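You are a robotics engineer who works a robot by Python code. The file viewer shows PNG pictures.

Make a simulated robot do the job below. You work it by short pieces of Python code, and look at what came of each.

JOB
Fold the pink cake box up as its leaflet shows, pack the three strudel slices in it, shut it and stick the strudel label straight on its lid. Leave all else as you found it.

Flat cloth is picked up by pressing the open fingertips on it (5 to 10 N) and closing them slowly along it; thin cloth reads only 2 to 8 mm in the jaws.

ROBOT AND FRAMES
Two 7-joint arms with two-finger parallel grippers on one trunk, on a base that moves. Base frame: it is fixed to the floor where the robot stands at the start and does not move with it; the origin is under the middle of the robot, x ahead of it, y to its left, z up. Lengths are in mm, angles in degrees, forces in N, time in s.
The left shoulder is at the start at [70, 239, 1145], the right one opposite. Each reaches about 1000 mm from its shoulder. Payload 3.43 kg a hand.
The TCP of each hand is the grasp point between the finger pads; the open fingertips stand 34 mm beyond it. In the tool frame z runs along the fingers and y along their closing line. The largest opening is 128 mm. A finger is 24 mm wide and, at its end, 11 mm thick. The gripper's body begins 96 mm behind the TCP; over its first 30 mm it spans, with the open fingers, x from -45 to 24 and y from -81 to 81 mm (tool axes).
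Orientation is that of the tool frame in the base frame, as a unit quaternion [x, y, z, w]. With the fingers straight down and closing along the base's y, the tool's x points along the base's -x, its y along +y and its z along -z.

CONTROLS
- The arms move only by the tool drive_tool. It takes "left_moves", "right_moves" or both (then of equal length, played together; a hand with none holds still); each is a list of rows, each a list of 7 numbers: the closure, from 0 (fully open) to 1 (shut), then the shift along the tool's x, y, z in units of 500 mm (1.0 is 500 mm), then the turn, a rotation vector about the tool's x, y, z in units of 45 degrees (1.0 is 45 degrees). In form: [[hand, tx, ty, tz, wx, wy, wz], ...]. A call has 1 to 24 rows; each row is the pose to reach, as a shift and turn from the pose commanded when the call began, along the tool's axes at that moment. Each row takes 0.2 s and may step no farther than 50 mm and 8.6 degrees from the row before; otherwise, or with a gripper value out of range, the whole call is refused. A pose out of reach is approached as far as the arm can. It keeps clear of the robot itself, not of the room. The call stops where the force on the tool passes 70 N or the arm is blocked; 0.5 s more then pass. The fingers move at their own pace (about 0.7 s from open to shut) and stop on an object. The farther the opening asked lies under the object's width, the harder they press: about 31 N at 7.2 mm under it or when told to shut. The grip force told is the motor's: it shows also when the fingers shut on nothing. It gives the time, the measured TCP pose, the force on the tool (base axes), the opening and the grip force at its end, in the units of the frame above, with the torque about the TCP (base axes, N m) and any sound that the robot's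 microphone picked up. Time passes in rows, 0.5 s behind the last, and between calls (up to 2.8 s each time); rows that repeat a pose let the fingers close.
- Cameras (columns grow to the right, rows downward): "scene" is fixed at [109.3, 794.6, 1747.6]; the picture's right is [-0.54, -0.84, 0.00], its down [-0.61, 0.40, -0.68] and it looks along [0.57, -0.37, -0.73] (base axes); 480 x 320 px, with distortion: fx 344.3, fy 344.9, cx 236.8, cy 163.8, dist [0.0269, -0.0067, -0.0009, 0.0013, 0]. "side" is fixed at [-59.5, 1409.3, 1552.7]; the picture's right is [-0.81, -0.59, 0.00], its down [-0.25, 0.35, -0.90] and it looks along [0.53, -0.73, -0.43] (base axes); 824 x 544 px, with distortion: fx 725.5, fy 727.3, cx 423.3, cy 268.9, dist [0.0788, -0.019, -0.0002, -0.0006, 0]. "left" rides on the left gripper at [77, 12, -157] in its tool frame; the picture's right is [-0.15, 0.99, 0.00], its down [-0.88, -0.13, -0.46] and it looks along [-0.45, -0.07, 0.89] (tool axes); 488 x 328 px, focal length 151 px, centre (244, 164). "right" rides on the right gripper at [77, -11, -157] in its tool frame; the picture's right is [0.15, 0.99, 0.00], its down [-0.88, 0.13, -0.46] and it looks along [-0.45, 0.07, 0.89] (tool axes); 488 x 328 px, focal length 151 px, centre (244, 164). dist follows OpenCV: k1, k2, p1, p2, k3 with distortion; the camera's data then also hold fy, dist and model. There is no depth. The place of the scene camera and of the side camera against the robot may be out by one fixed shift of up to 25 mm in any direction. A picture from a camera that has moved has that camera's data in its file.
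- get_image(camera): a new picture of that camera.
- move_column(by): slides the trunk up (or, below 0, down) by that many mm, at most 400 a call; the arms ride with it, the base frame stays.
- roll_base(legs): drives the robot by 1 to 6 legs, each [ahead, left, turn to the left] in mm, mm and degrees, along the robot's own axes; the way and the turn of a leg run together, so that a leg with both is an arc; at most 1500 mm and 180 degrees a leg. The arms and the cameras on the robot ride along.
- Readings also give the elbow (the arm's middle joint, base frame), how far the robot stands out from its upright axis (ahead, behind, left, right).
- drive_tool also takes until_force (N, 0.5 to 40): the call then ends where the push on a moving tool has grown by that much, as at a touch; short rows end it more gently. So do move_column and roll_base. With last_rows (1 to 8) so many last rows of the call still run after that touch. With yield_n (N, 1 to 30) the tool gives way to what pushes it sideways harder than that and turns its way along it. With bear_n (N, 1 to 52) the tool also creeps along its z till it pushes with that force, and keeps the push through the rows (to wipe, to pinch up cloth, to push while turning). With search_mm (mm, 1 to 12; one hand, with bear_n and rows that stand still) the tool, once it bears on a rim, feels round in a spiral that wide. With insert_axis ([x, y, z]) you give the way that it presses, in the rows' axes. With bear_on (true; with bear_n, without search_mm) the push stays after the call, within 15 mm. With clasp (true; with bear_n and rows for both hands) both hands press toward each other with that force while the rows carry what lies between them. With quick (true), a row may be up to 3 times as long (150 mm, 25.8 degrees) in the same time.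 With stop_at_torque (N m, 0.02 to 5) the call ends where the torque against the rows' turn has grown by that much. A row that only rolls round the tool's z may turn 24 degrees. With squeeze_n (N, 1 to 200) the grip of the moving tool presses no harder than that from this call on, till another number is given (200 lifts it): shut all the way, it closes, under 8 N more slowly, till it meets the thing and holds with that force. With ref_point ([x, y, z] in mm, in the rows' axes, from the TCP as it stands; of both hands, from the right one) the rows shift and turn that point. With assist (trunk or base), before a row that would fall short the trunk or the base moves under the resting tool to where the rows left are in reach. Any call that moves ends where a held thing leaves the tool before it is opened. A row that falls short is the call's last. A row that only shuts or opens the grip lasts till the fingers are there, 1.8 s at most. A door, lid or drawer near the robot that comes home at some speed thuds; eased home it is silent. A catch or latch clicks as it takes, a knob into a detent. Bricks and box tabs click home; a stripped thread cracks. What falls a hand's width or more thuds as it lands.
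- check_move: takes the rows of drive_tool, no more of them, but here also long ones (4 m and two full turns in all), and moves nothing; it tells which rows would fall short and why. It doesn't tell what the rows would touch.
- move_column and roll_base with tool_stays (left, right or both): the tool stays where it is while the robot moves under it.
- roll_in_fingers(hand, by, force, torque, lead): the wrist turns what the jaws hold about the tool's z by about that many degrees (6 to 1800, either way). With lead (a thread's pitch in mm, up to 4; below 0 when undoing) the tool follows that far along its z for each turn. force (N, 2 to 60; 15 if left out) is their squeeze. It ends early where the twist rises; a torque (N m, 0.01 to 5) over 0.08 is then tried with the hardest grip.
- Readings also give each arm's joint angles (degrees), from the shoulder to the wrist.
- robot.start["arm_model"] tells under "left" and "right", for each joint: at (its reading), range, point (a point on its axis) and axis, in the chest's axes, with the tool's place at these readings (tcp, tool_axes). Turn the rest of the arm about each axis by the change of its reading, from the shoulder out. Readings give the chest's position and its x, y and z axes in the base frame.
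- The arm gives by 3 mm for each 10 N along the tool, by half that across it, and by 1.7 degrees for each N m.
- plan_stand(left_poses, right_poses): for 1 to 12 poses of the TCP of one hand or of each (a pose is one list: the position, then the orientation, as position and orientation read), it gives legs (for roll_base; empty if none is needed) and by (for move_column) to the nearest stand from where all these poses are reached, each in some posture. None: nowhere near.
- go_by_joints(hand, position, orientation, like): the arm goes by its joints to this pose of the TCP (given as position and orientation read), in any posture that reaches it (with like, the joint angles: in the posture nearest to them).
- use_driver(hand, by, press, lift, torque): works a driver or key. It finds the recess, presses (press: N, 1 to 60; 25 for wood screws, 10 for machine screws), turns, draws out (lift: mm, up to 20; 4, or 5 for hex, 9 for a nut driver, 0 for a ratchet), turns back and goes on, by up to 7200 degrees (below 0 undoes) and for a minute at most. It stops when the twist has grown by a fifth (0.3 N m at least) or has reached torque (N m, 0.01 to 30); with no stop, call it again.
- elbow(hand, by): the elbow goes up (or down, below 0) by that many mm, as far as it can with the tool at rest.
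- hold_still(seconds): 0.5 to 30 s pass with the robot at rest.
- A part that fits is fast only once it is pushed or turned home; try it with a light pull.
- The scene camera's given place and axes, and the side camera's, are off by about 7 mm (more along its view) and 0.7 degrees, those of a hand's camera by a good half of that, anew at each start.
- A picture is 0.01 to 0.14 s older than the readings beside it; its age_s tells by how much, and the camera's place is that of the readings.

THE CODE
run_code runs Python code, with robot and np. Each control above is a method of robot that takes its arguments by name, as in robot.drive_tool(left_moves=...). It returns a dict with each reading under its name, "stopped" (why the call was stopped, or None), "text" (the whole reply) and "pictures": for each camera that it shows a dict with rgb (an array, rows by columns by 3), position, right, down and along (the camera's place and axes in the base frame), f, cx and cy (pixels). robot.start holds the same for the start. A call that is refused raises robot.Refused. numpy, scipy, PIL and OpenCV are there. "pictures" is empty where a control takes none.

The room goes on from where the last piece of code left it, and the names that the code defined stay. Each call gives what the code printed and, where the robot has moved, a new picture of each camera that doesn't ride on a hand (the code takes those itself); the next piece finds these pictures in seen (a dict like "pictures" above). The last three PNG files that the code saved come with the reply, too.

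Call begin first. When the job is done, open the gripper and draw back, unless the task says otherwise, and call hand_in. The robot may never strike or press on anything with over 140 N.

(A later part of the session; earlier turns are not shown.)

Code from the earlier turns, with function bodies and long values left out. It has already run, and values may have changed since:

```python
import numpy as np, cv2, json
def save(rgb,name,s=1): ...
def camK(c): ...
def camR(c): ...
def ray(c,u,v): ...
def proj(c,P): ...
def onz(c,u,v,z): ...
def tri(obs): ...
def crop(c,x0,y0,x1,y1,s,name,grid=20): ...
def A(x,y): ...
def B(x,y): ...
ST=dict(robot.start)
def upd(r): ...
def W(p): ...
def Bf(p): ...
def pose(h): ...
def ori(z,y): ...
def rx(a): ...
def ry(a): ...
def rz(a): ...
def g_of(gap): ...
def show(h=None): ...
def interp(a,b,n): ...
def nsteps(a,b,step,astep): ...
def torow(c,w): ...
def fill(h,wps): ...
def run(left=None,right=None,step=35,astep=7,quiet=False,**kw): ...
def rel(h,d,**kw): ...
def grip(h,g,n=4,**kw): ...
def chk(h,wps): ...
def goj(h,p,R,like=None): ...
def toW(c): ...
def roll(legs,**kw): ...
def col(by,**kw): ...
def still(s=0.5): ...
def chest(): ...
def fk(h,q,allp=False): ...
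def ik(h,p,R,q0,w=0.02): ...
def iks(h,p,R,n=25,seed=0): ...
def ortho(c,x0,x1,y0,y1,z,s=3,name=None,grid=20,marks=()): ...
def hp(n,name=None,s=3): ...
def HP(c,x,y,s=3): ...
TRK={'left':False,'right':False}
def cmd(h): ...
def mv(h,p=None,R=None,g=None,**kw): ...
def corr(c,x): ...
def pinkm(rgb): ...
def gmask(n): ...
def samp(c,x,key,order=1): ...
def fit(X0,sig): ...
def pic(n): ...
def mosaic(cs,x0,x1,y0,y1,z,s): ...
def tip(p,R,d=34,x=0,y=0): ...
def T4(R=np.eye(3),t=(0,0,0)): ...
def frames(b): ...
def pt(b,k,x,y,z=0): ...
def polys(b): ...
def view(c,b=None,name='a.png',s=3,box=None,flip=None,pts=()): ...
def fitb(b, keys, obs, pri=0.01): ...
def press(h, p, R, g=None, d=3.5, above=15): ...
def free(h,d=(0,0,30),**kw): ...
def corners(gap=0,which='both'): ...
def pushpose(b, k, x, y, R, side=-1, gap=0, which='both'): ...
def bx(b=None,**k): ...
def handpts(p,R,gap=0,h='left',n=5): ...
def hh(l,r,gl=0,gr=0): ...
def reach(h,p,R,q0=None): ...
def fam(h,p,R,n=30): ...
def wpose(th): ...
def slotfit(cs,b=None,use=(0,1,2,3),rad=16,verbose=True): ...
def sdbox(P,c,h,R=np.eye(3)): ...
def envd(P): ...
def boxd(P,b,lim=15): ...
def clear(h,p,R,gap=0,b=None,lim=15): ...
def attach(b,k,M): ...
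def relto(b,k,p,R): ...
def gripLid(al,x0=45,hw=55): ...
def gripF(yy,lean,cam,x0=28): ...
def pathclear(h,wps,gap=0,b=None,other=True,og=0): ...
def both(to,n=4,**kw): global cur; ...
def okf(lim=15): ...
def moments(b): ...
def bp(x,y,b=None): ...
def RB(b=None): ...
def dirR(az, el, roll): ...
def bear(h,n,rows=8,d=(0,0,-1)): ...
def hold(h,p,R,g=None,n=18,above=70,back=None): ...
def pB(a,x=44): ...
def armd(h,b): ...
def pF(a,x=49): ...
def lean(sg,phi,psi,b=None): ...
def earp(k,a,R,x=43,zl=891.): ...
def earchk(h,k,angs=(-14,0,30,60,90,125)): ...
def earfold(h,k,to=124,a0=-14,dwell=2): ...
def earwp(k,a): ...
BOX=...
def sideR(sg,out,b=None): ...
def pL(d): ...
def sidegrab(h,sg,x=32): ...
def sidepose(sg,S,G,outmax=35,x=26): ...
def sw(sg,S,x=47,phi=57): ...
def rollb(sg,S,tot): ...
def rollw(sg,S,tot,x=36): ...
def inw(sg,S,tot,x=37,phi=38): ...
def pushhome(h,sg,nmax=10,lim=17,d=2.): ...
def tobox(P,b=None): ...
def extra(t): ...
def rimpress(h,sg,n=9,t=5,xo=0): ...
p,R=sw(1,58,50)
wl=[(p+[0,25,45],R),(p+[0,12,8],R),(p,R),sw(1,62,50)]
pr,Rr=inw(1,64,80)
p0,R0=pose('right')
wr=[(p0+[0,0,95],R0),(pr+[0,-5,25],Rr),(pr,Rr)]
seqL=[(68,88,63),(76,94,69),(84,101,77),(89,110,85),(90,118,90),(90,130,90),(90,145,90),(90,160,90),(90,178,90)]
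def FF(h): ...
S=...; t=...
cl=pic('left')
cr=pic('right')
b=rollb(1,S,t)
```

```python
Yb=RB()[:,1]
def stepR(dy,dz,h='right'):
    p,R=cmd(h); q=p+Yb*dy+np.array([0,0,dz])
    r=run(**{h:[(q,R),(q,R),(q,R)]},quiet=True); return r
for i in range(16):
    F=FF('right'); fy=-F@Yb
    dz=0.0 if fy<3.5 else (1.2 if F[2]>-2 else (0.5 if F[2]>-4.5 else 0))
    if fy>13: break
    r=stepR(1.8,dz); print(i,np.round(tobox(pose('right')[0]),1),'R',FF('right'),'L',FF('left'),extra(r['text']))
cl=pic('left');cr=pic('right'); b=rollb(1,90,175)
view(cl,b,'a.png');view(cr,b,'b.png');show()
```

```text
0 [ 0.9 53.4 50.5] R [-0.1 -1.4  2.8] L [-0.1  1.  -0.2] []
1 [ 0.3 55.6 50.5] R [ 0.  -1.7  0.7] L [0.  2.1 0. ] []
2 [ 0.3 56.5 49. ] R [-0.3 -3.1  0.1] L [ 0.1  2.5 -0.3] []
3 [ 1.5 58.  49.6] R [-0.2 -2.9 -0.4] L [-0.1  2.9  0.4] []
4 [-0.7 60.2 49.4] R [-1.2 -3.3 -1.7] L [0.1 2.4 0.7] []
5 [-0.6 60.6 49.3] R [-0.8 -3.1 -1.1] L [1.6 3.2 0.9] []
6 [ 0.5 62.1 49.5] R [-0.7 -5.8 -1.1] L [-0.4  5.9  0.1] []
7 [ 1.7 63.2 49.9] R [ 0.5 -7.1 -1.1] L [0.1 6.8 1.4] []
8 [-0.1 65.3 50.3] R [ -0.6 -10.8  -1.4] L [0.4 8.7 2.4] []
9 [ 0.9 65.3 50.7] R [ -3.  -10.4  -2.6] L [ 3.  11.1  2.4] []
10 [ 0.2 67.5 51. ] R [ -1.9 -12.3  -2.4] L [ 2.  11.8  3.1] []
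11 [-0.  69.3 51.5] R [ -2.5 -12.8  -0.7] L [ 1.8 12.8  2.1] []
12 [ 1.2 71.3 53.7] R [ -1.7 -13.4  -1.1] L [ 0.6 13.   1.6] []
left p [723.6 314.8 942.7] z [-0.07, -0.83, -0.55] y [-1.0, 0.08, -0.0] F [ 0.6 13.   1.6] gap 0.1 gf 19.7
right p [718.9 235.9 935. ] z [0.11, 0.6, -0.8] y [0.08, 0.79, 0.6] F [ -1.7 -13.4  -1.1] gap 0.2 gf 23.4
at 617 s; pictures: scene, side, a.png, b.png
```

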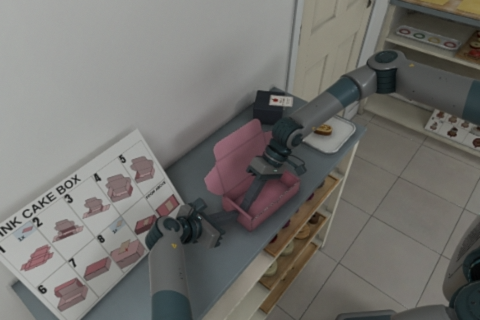

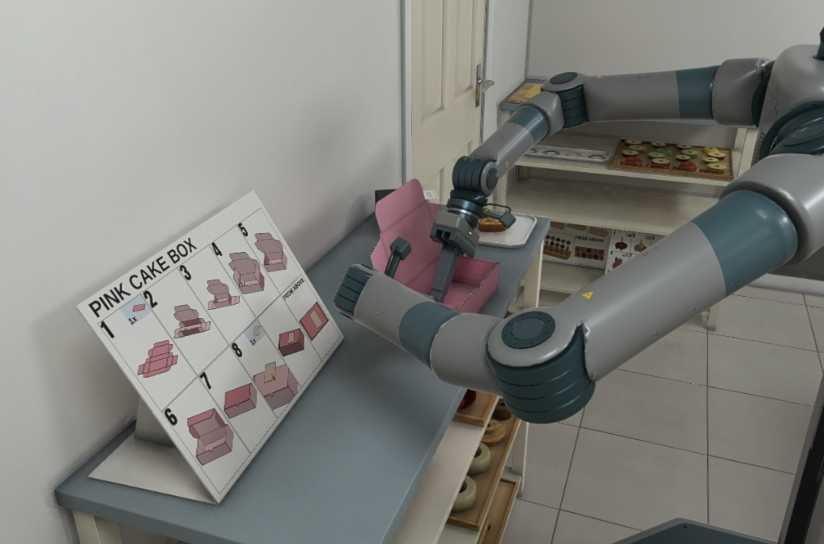

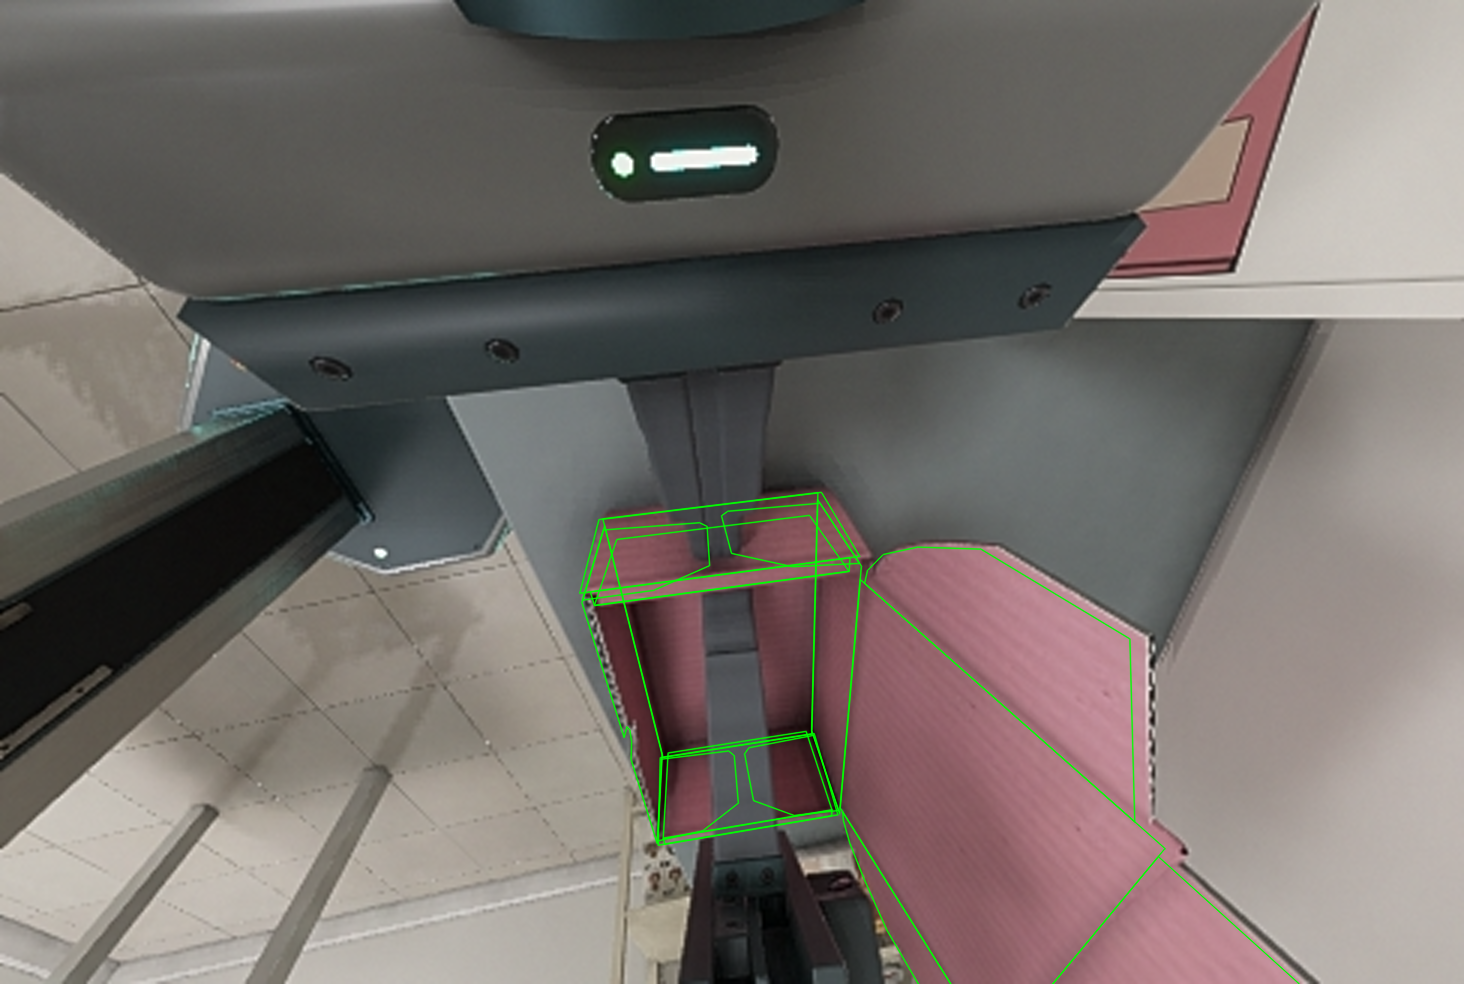

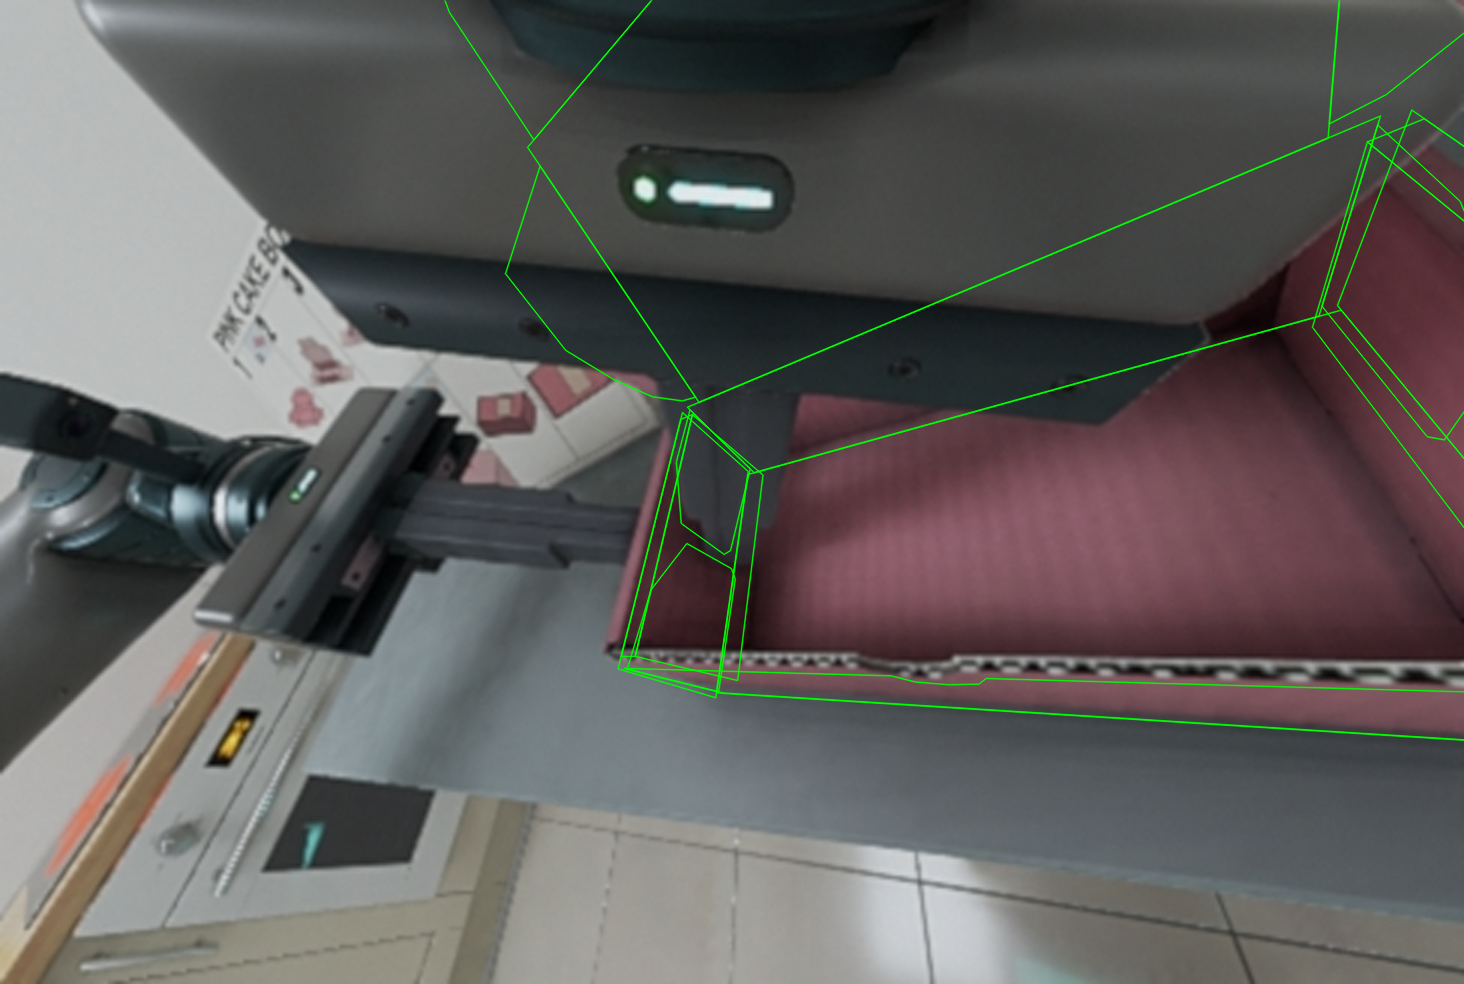

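```python
def sep(): return (pose('left')[0]-pose('right')[0])@Yb
for i in range(12):
    F=FF('right'); fy=-F@Yb
    dz=(1.8 if F[2]>-3 else (0.6 if F[2]>-5 else 0)); dy=1.3 if fy<13.5 else (0.5 if fy<15 else 0)
    if fy>15 and F[2]<-3: break
    r=stepR(dy,dz); print(i,np.round(tobox(pose('right')[0]),1),round(sep(),1),'R',FF('right'),'L',FF('left'),extra(r['text']))
    if extra(r['text']): break
cl=pic('left');cr=pic('right'); b=rollb(1,90,178)
view(cl,b,'a.png');view(cr,None,'b.png',5,(170,110,330,250));show()
```

```text
0 [ 1.1 72.2 53.9] 78.0 R [ -0.  -12.9  -2.9] L [ 1.6 12.5  2.7] []
1 [ 1.8 73.6 56.6] 76.5 R [ -0.8 -12.4  -2.9] L [ 0.9 12.   3.8] []
2 [ 0.3 74.9 57.6] 74.3 R [ -0.5 -11.8  -3.2] L [ 0.7 12.1  3.2] []
3 [ 1.8 76.9 59.6] 72.1 R [ -0.6 -11.3  -3.3] L [ 1.1 10.7  4.6] []
4 [ 1.8 77.3 60. ] 71.1 R [ -0.7 -10.9  -4.3] L [ 0.8 10.9  4.1] []
5 [ 1.7 78.2 59.8] 71.5 R [ -1.6 -13.6  -3.9] L [ 1.2 12.5  5.8] []
6 [ 1.8 78.7 59.8] 71.4 R [ -1.1 -13.   -4. ] L [ 1.8 12.5  5.5] []
7 [ 1.  80.3 58.8] 70.8 R [  0.2 -14.3  -4.1] L [ 0.6 13.4  4.5] []
8 [ 1.  80.5 58.9] 70.7 R [ -1.  -14.7  -5.4] L [ 0.1 14.7  5.7] []
9 [ 1.  80.8 59.2] 70.6 R [  0.3 -13.5  -7.1] L [-1.  14.5  6.6] []
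10 [ 0.9 81.1 60. ] 70.1 R [ -0.8 -16.9  -5.3] L [-0.8 16.5  7.3] []
left p [724.1 315.6 944.1] z [-0.07, -0.83, -0.55] y [-1.0, 0.08, -0.0] F [-0.8 16.5  7.3] gap 0.1 gf 20.2
right p [719.4 245.7 941.3] z [0.11, 0.59, -0.8] y [0.08, 0.8, 0.59] F [ -0.8 -16.9  -5.3] gap 0.2 gf 23.2
at 625 s; pictures: scene, side, a.png, b.png
```

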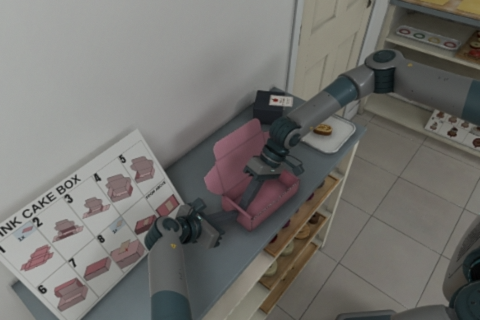

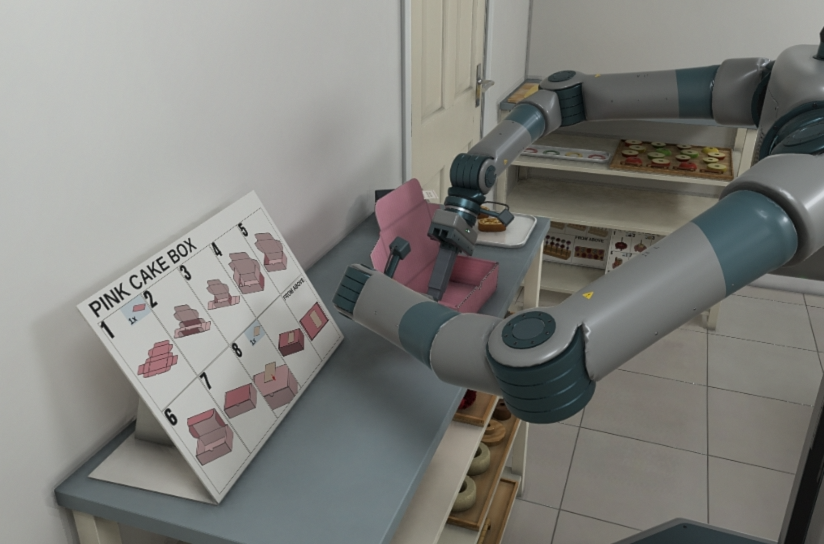

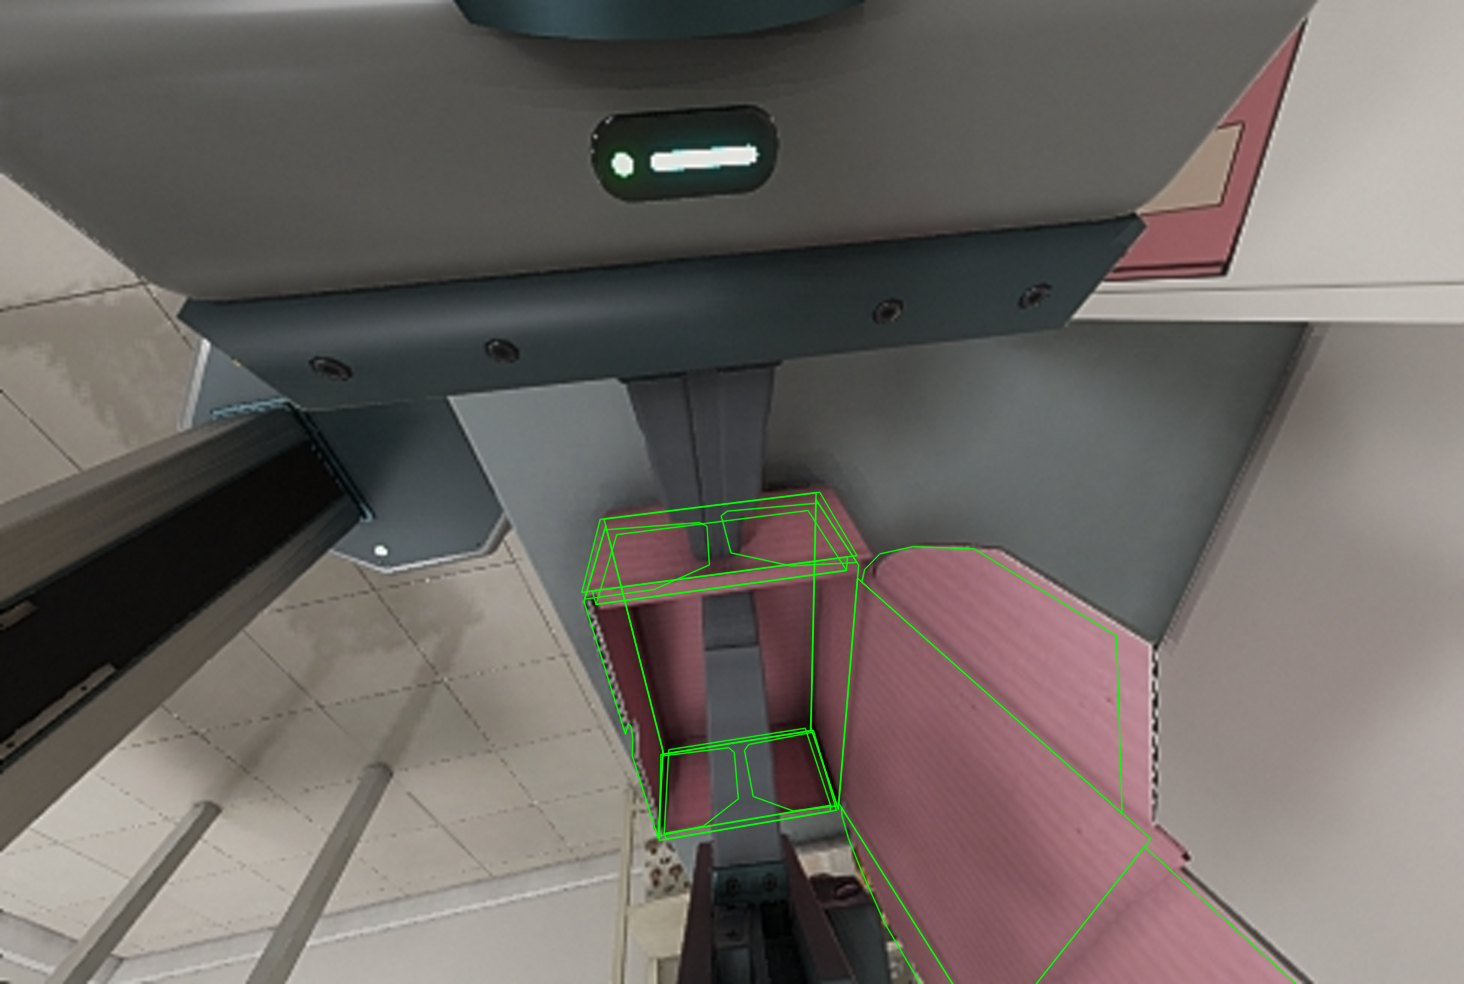

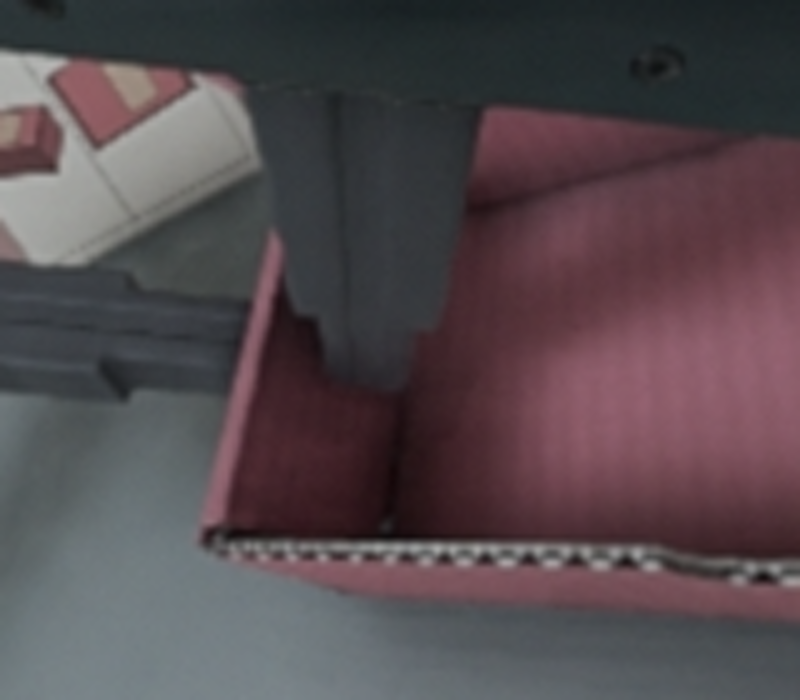

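```python
for i in range(12):
    F=FF('right'); fy=-F@Yb
    if F[2]>7: break
    r=stepR(-0.3 if fy>14 else 0,-2); print(i,np.round(tobox(pose('right')[0]),1),round(sep(),1),'R',FF('right'),'L',FF('left'),extra(r['text']))
    if extra(r['text']): break
r=still(1); print(extra(r['text']))
cr=pic('right');view(cr,None,'b.png',5,(170,110,330,250));show()
```

```text
0 [ 1.7 80.9 59. ] 69.9 R [  0.3 -16.7  -4.4] L [ 2.1 16.6  4.8] []
1 [ 2.1 81.3 59. ] 69.5 R [ -2.3 -14.8  -1.5] L [ 2.  16.1  2.5] []
2 [ 2.4 81.8 57.1] 69.5 R [ -1.7 -15.7  -0.9] L [ 2.2 15.1  2.1] []
3 [ 0.8 80.8 56.5] 70.0 R [ -1.9 -15.5   1.8] L [ 1.  14.5 -0.9] []
4 [ 1.1 80.7 55.3] 71.7 R [ -2.2 -15.2   3.1] L [ 1.8 15.4 -2.6] []
5 [ 1.8 80.9 53.5] 71.5 R [ -2.9 -14.1   6.6] L [ 3.3 14.4 -3.4] ['heard: click, click']
[]
left p [723.7 316.9 938.5] z [-0.06, -0.83, -0.56] y [-1.0, 0.08, -0.0] F [ 2.7 15.8 -3.2] gap 0.1 gf 19.6
right p [720.5 245.3 934.7] z [0.11, 0.6, -0.79] y [0.07, 0.79, 0.61] F [ -2.7 -13.8   6. ] gap 0.2 gf 23.9
at 630 s; pictures: scene, side, b.png
```

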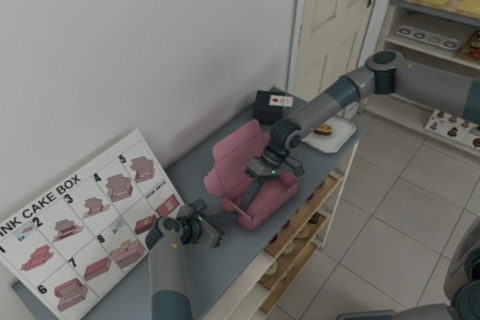

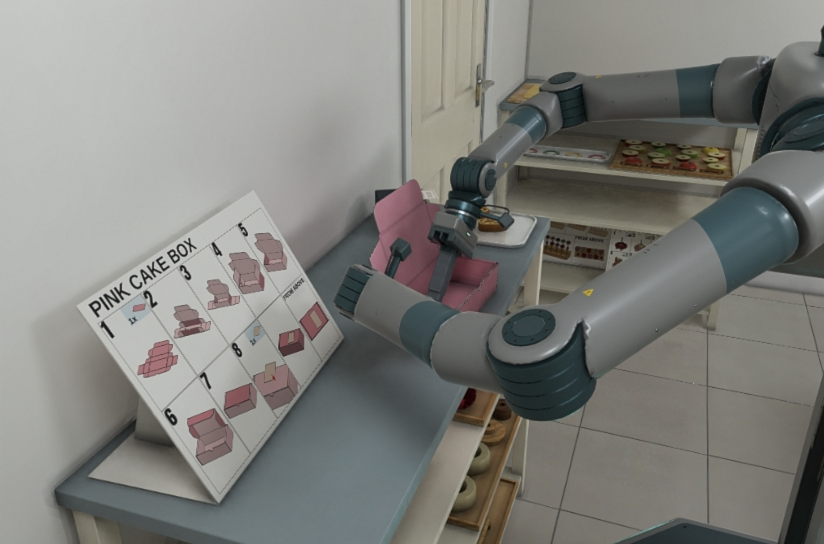

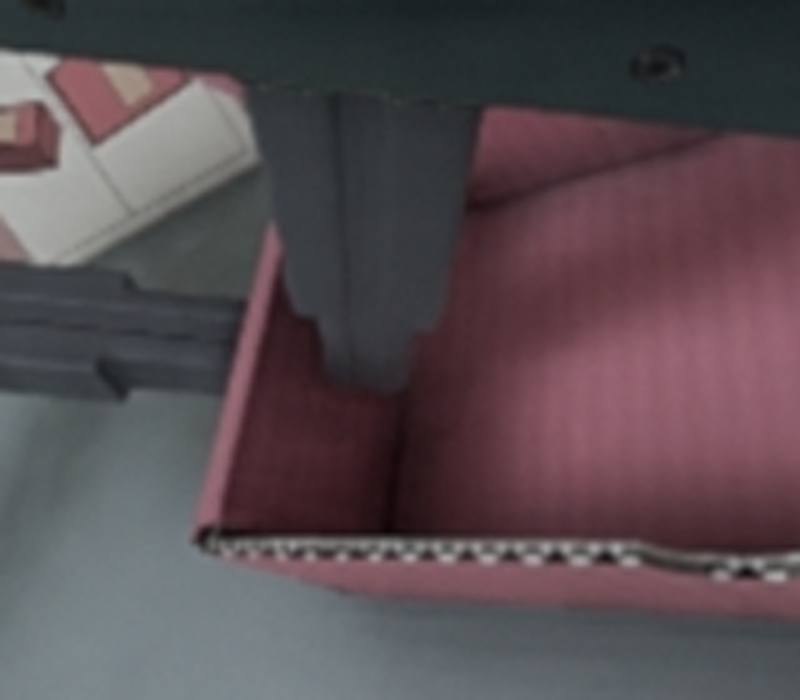

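```python
for i in range(6):
    pl,Rl=cmd('left'); pr,Rr=cmd('right')
    r=run(left=[(pl+Yb*1.5,Rl)]*2,right=[(pr-Yb*2.2+[0,0,0.6],Rr)]*2,quiet=True); print(round(sep(),1),FF('right'),FF('left'),extra(r['text']))
pl,Rl=cmd('left'); pr,Rr=cmd('right')
r=run(left=[(pl+Yb*15+[0,0,8],Rl)],right=[(pr-Yb*15+[0,0,8],Rr)],step=6); print(extra(r['text']))
TRK['left']=TRK['right']=False
BOX.update(SL=90.,RL=90.,IL=90.,y=173.,x=713.)
pr,Rr=pose('right')
wr=[(pr-Yb*30+[0,0,60],Rr),(np.array([690,90,1090.]),lean(-1,20,3))]
pathclear('right',wr,0,BOX); run(right=wr)
pl,Rl=pose('left')
wl=[(pl+[0,10,60],Rl),(np.array([715,290,1040.]),sideR(1,20))]
pathclear('left',wl,0,BOX); run(left=wl); still(.5)
cl=pic('left');cr=pic('right')
view(cl,BOX,'a.png');view(cr,BOX,'b.png');show()
```

```text
72.1 [ -3.  -11.8   4.2] [ 4.1 12.3 -3.6] []
73.5 [-2.5 -7.2  2.7] [ 1.6  8.9 -2.8] []
74.5 [-0.9 -4.4  0.9] [ 1.3  3.9 -1.1] []
74.0 [ 0.3 -1.4  1. ] [-0.4  1.9 -1.3] []
75.4 [-0.1  0.1  0.3] [ 0.3 -0.2  0.1] ['heard: click, click']
81.1 [-0.3 -0.1  0.7] [ 0.3 -0.7  0.8] []
[]
env {} box {} hands 57
env {} box {} hands 118
left p [ 714.9  289.  1038.8] z [-0.03, -0.34, -0.94] y [-1.0, 0.08, 0.0] F [ 0.3  0.2 -0.3] gap 0.1 gf 19.7
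right p [ 687.4   89.  1089.3] z [0.09, 0.33, -0.94] y [0.08, 0.94, 0.34] F [0.7 0.4 1.2] gap 0.2 gf 23.5
at 640 s; pictures: scene, side, a.png, b.png
```

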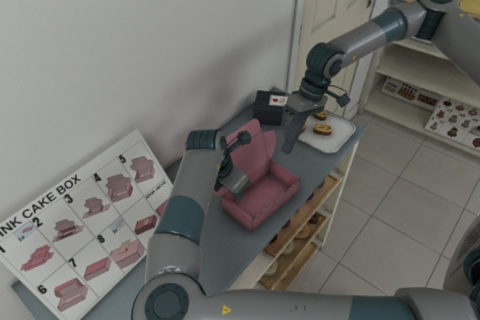

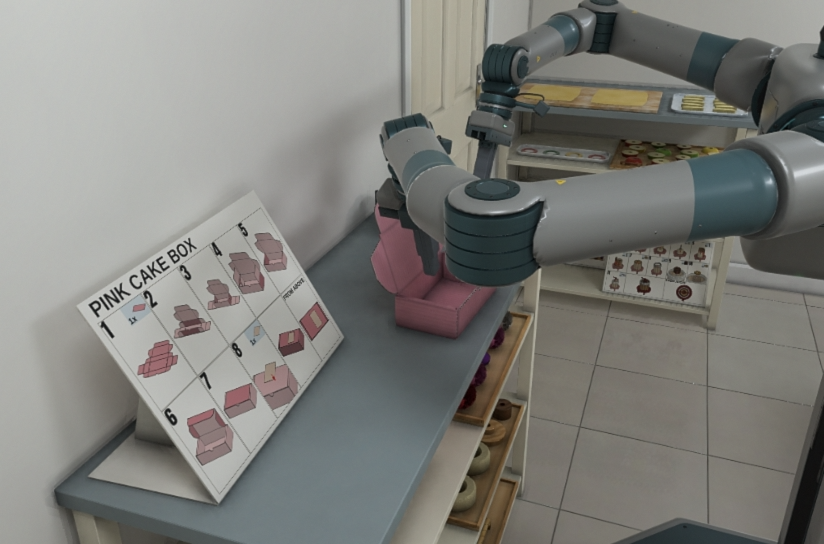

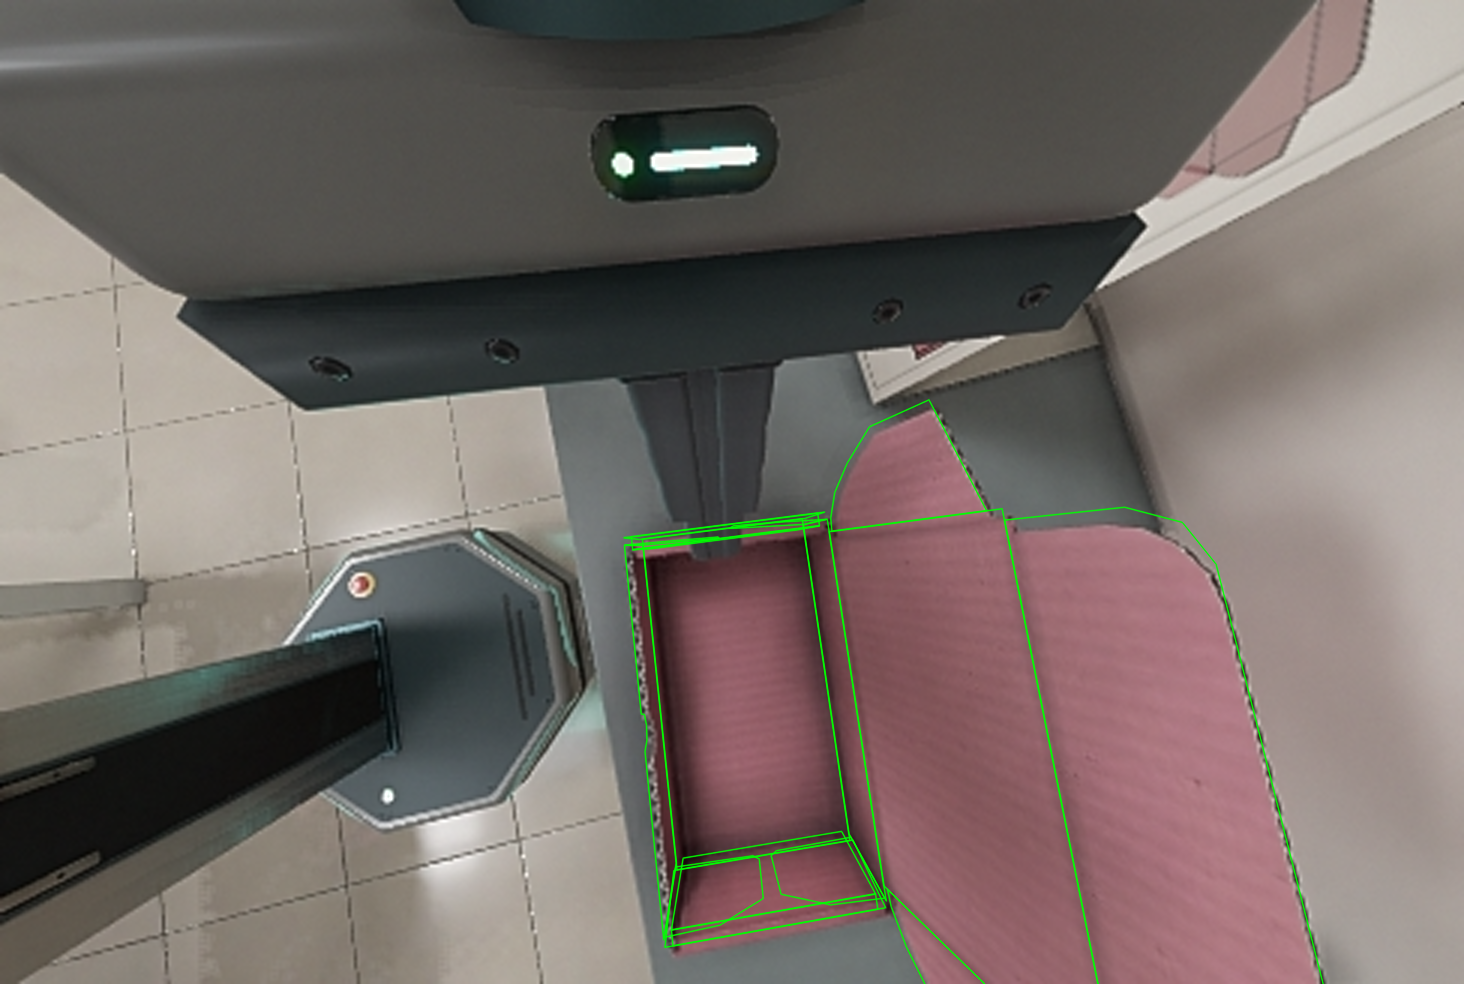

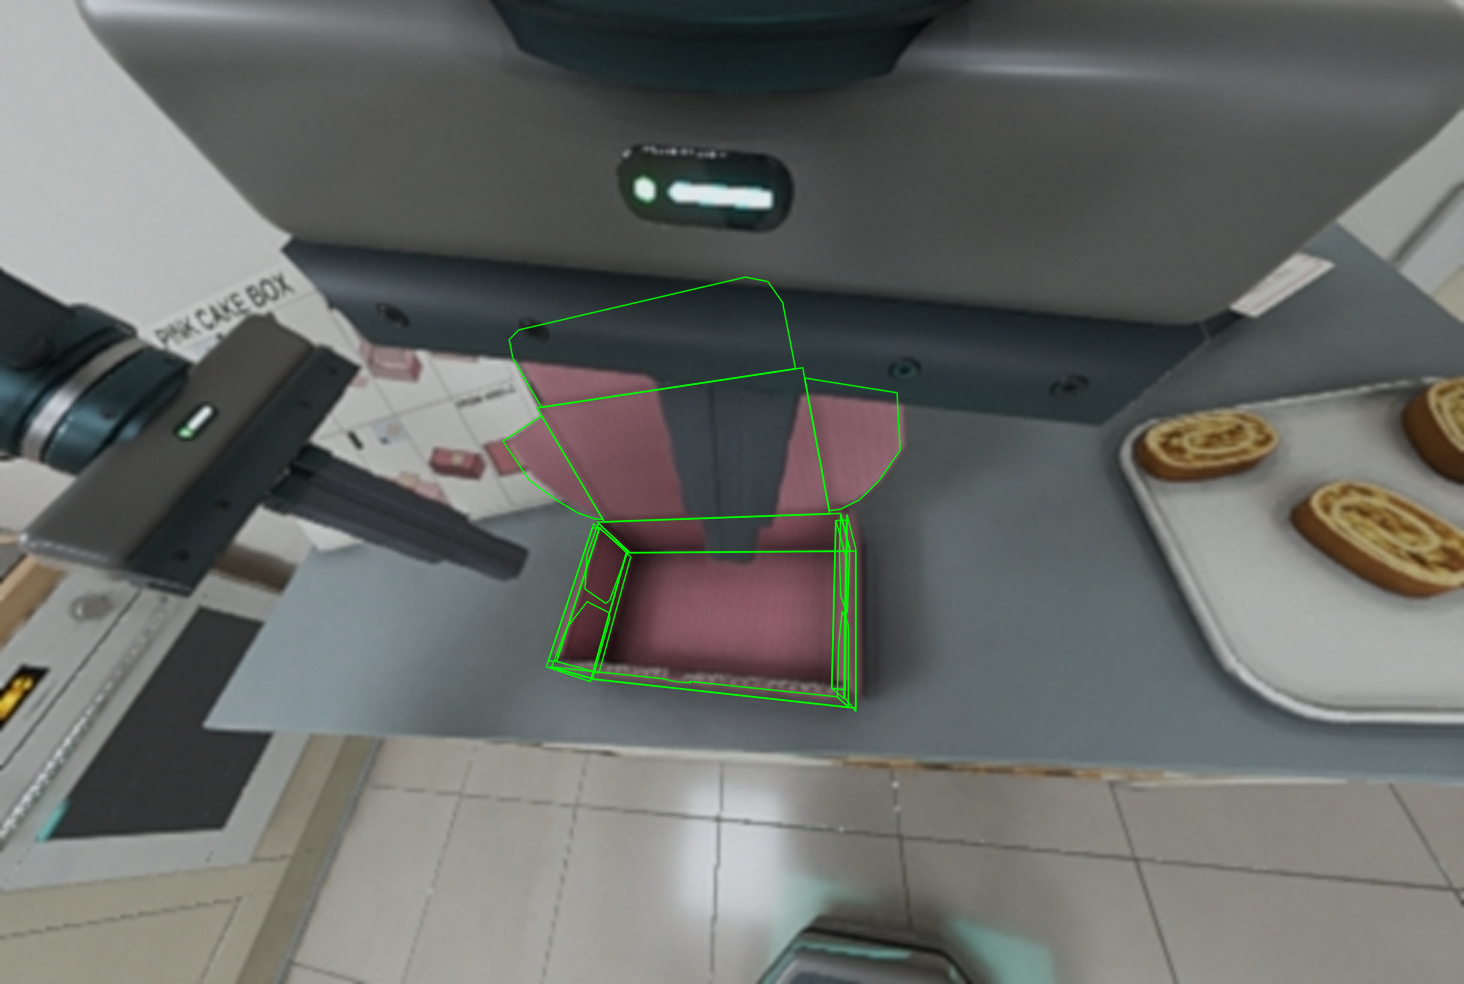

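```python
BOX.update(y=167.,x=713.)
view(cl,BOX,'a.png',7,(190,150,320,328)); view(cr,None,'b.png',9,(170,160,300,250)); view(seen_side:=pic('side'),None,'c.png',7,(360,220,520,350))
```

```text
at 640 s; pictures: a.png, b.png, c.png
```

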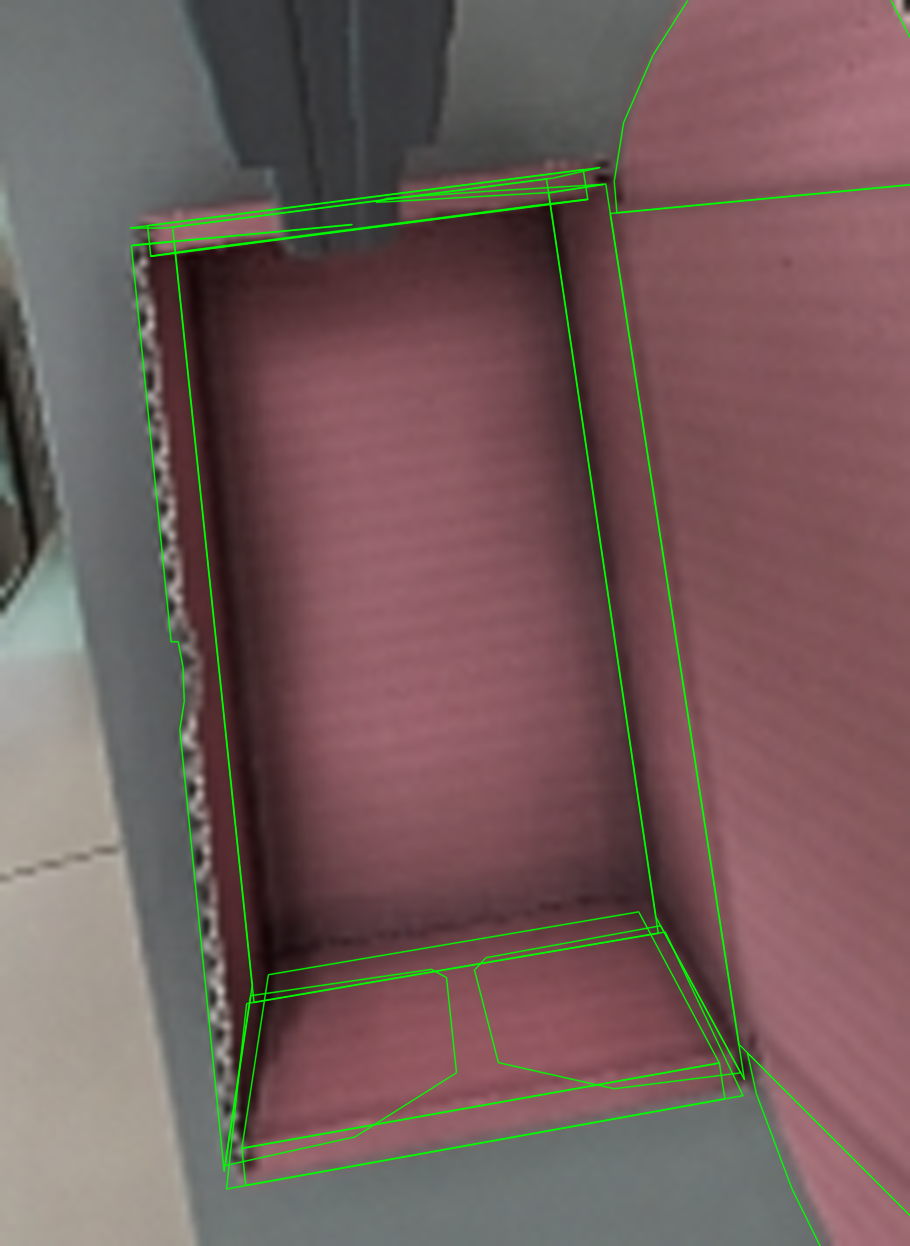

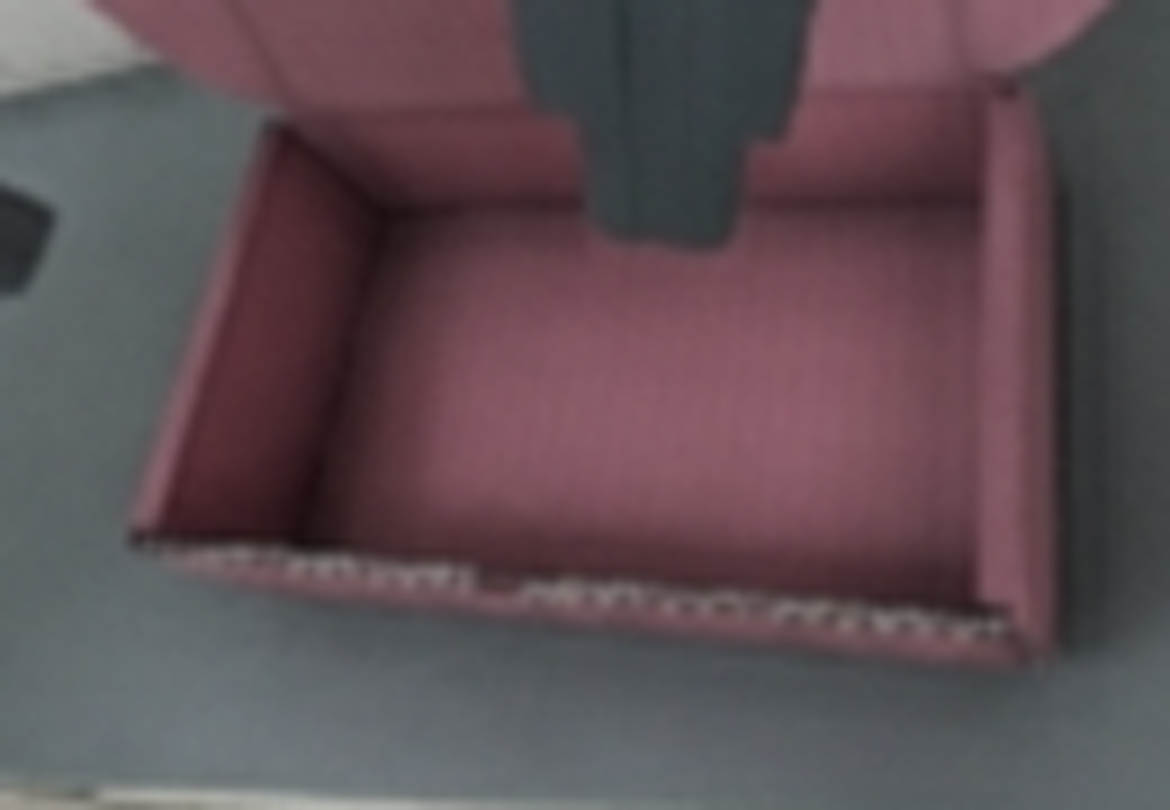

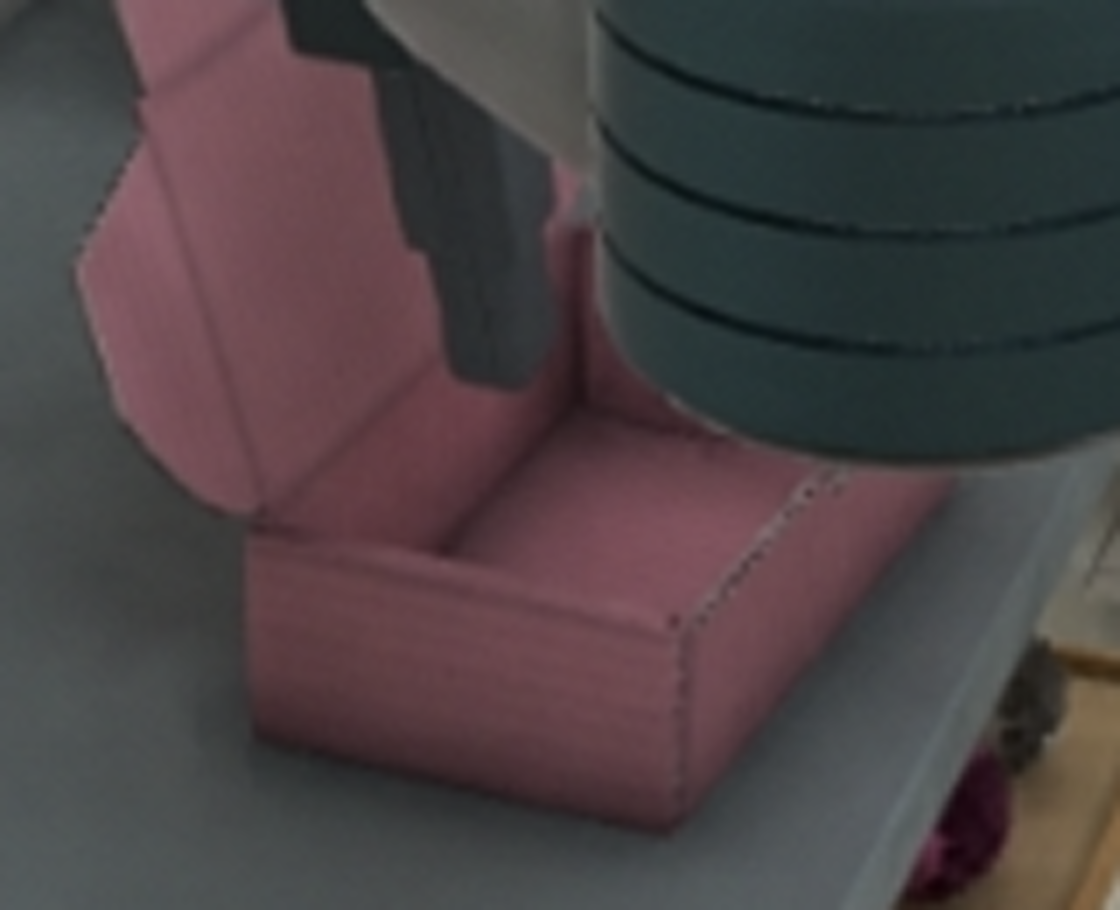

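```python
BOX.update(y=169.,x=714.5,F=89.,B=88.5)
rimpress('left',1); show()
still(.5); cl=pic('left');cr=pic('right')
view(cl,BOX,'a.png');view(cr,BOX,'b.png',9,(170,160,300,250))
```

```text
env {} box {'SL': 7.9, 'RL': 7.9, 'IL': 8.4, 'FL': 18.1, 'BL': 17.8} hands 50
touch 60.700000000000045 ["stopped in row 7 (left hand): the force on the tool changed by as much as was asked; the commanded pose now lies on the row's line, as far along as the tool got"]
60.80000000000007 [-0.2 -0.2  6.4] []
touch again 62.5 ["stopped in row 6 (left hand): the force on the tool changed by as much as was asked; the commanded pose now lies on the row's line, as far along as the tool got"]
left p [ 722.9  273.8 1017.2] z [-0.0, -0.05, -1.0] y [-1.0, 0.09, -0.0] F [-0.1 -0.7 -0.5] gap 0.1 gf 19.6
right p [ 688.7   88.9 1088.6] z [0.09, 0.33, -0.94] y [0.09, 0.94, 0.34] F [-0.2 -0.6  0.4] gap 0.2 gf 23.0
at 654 s; pictures: scene, side, a.png, b.png
```

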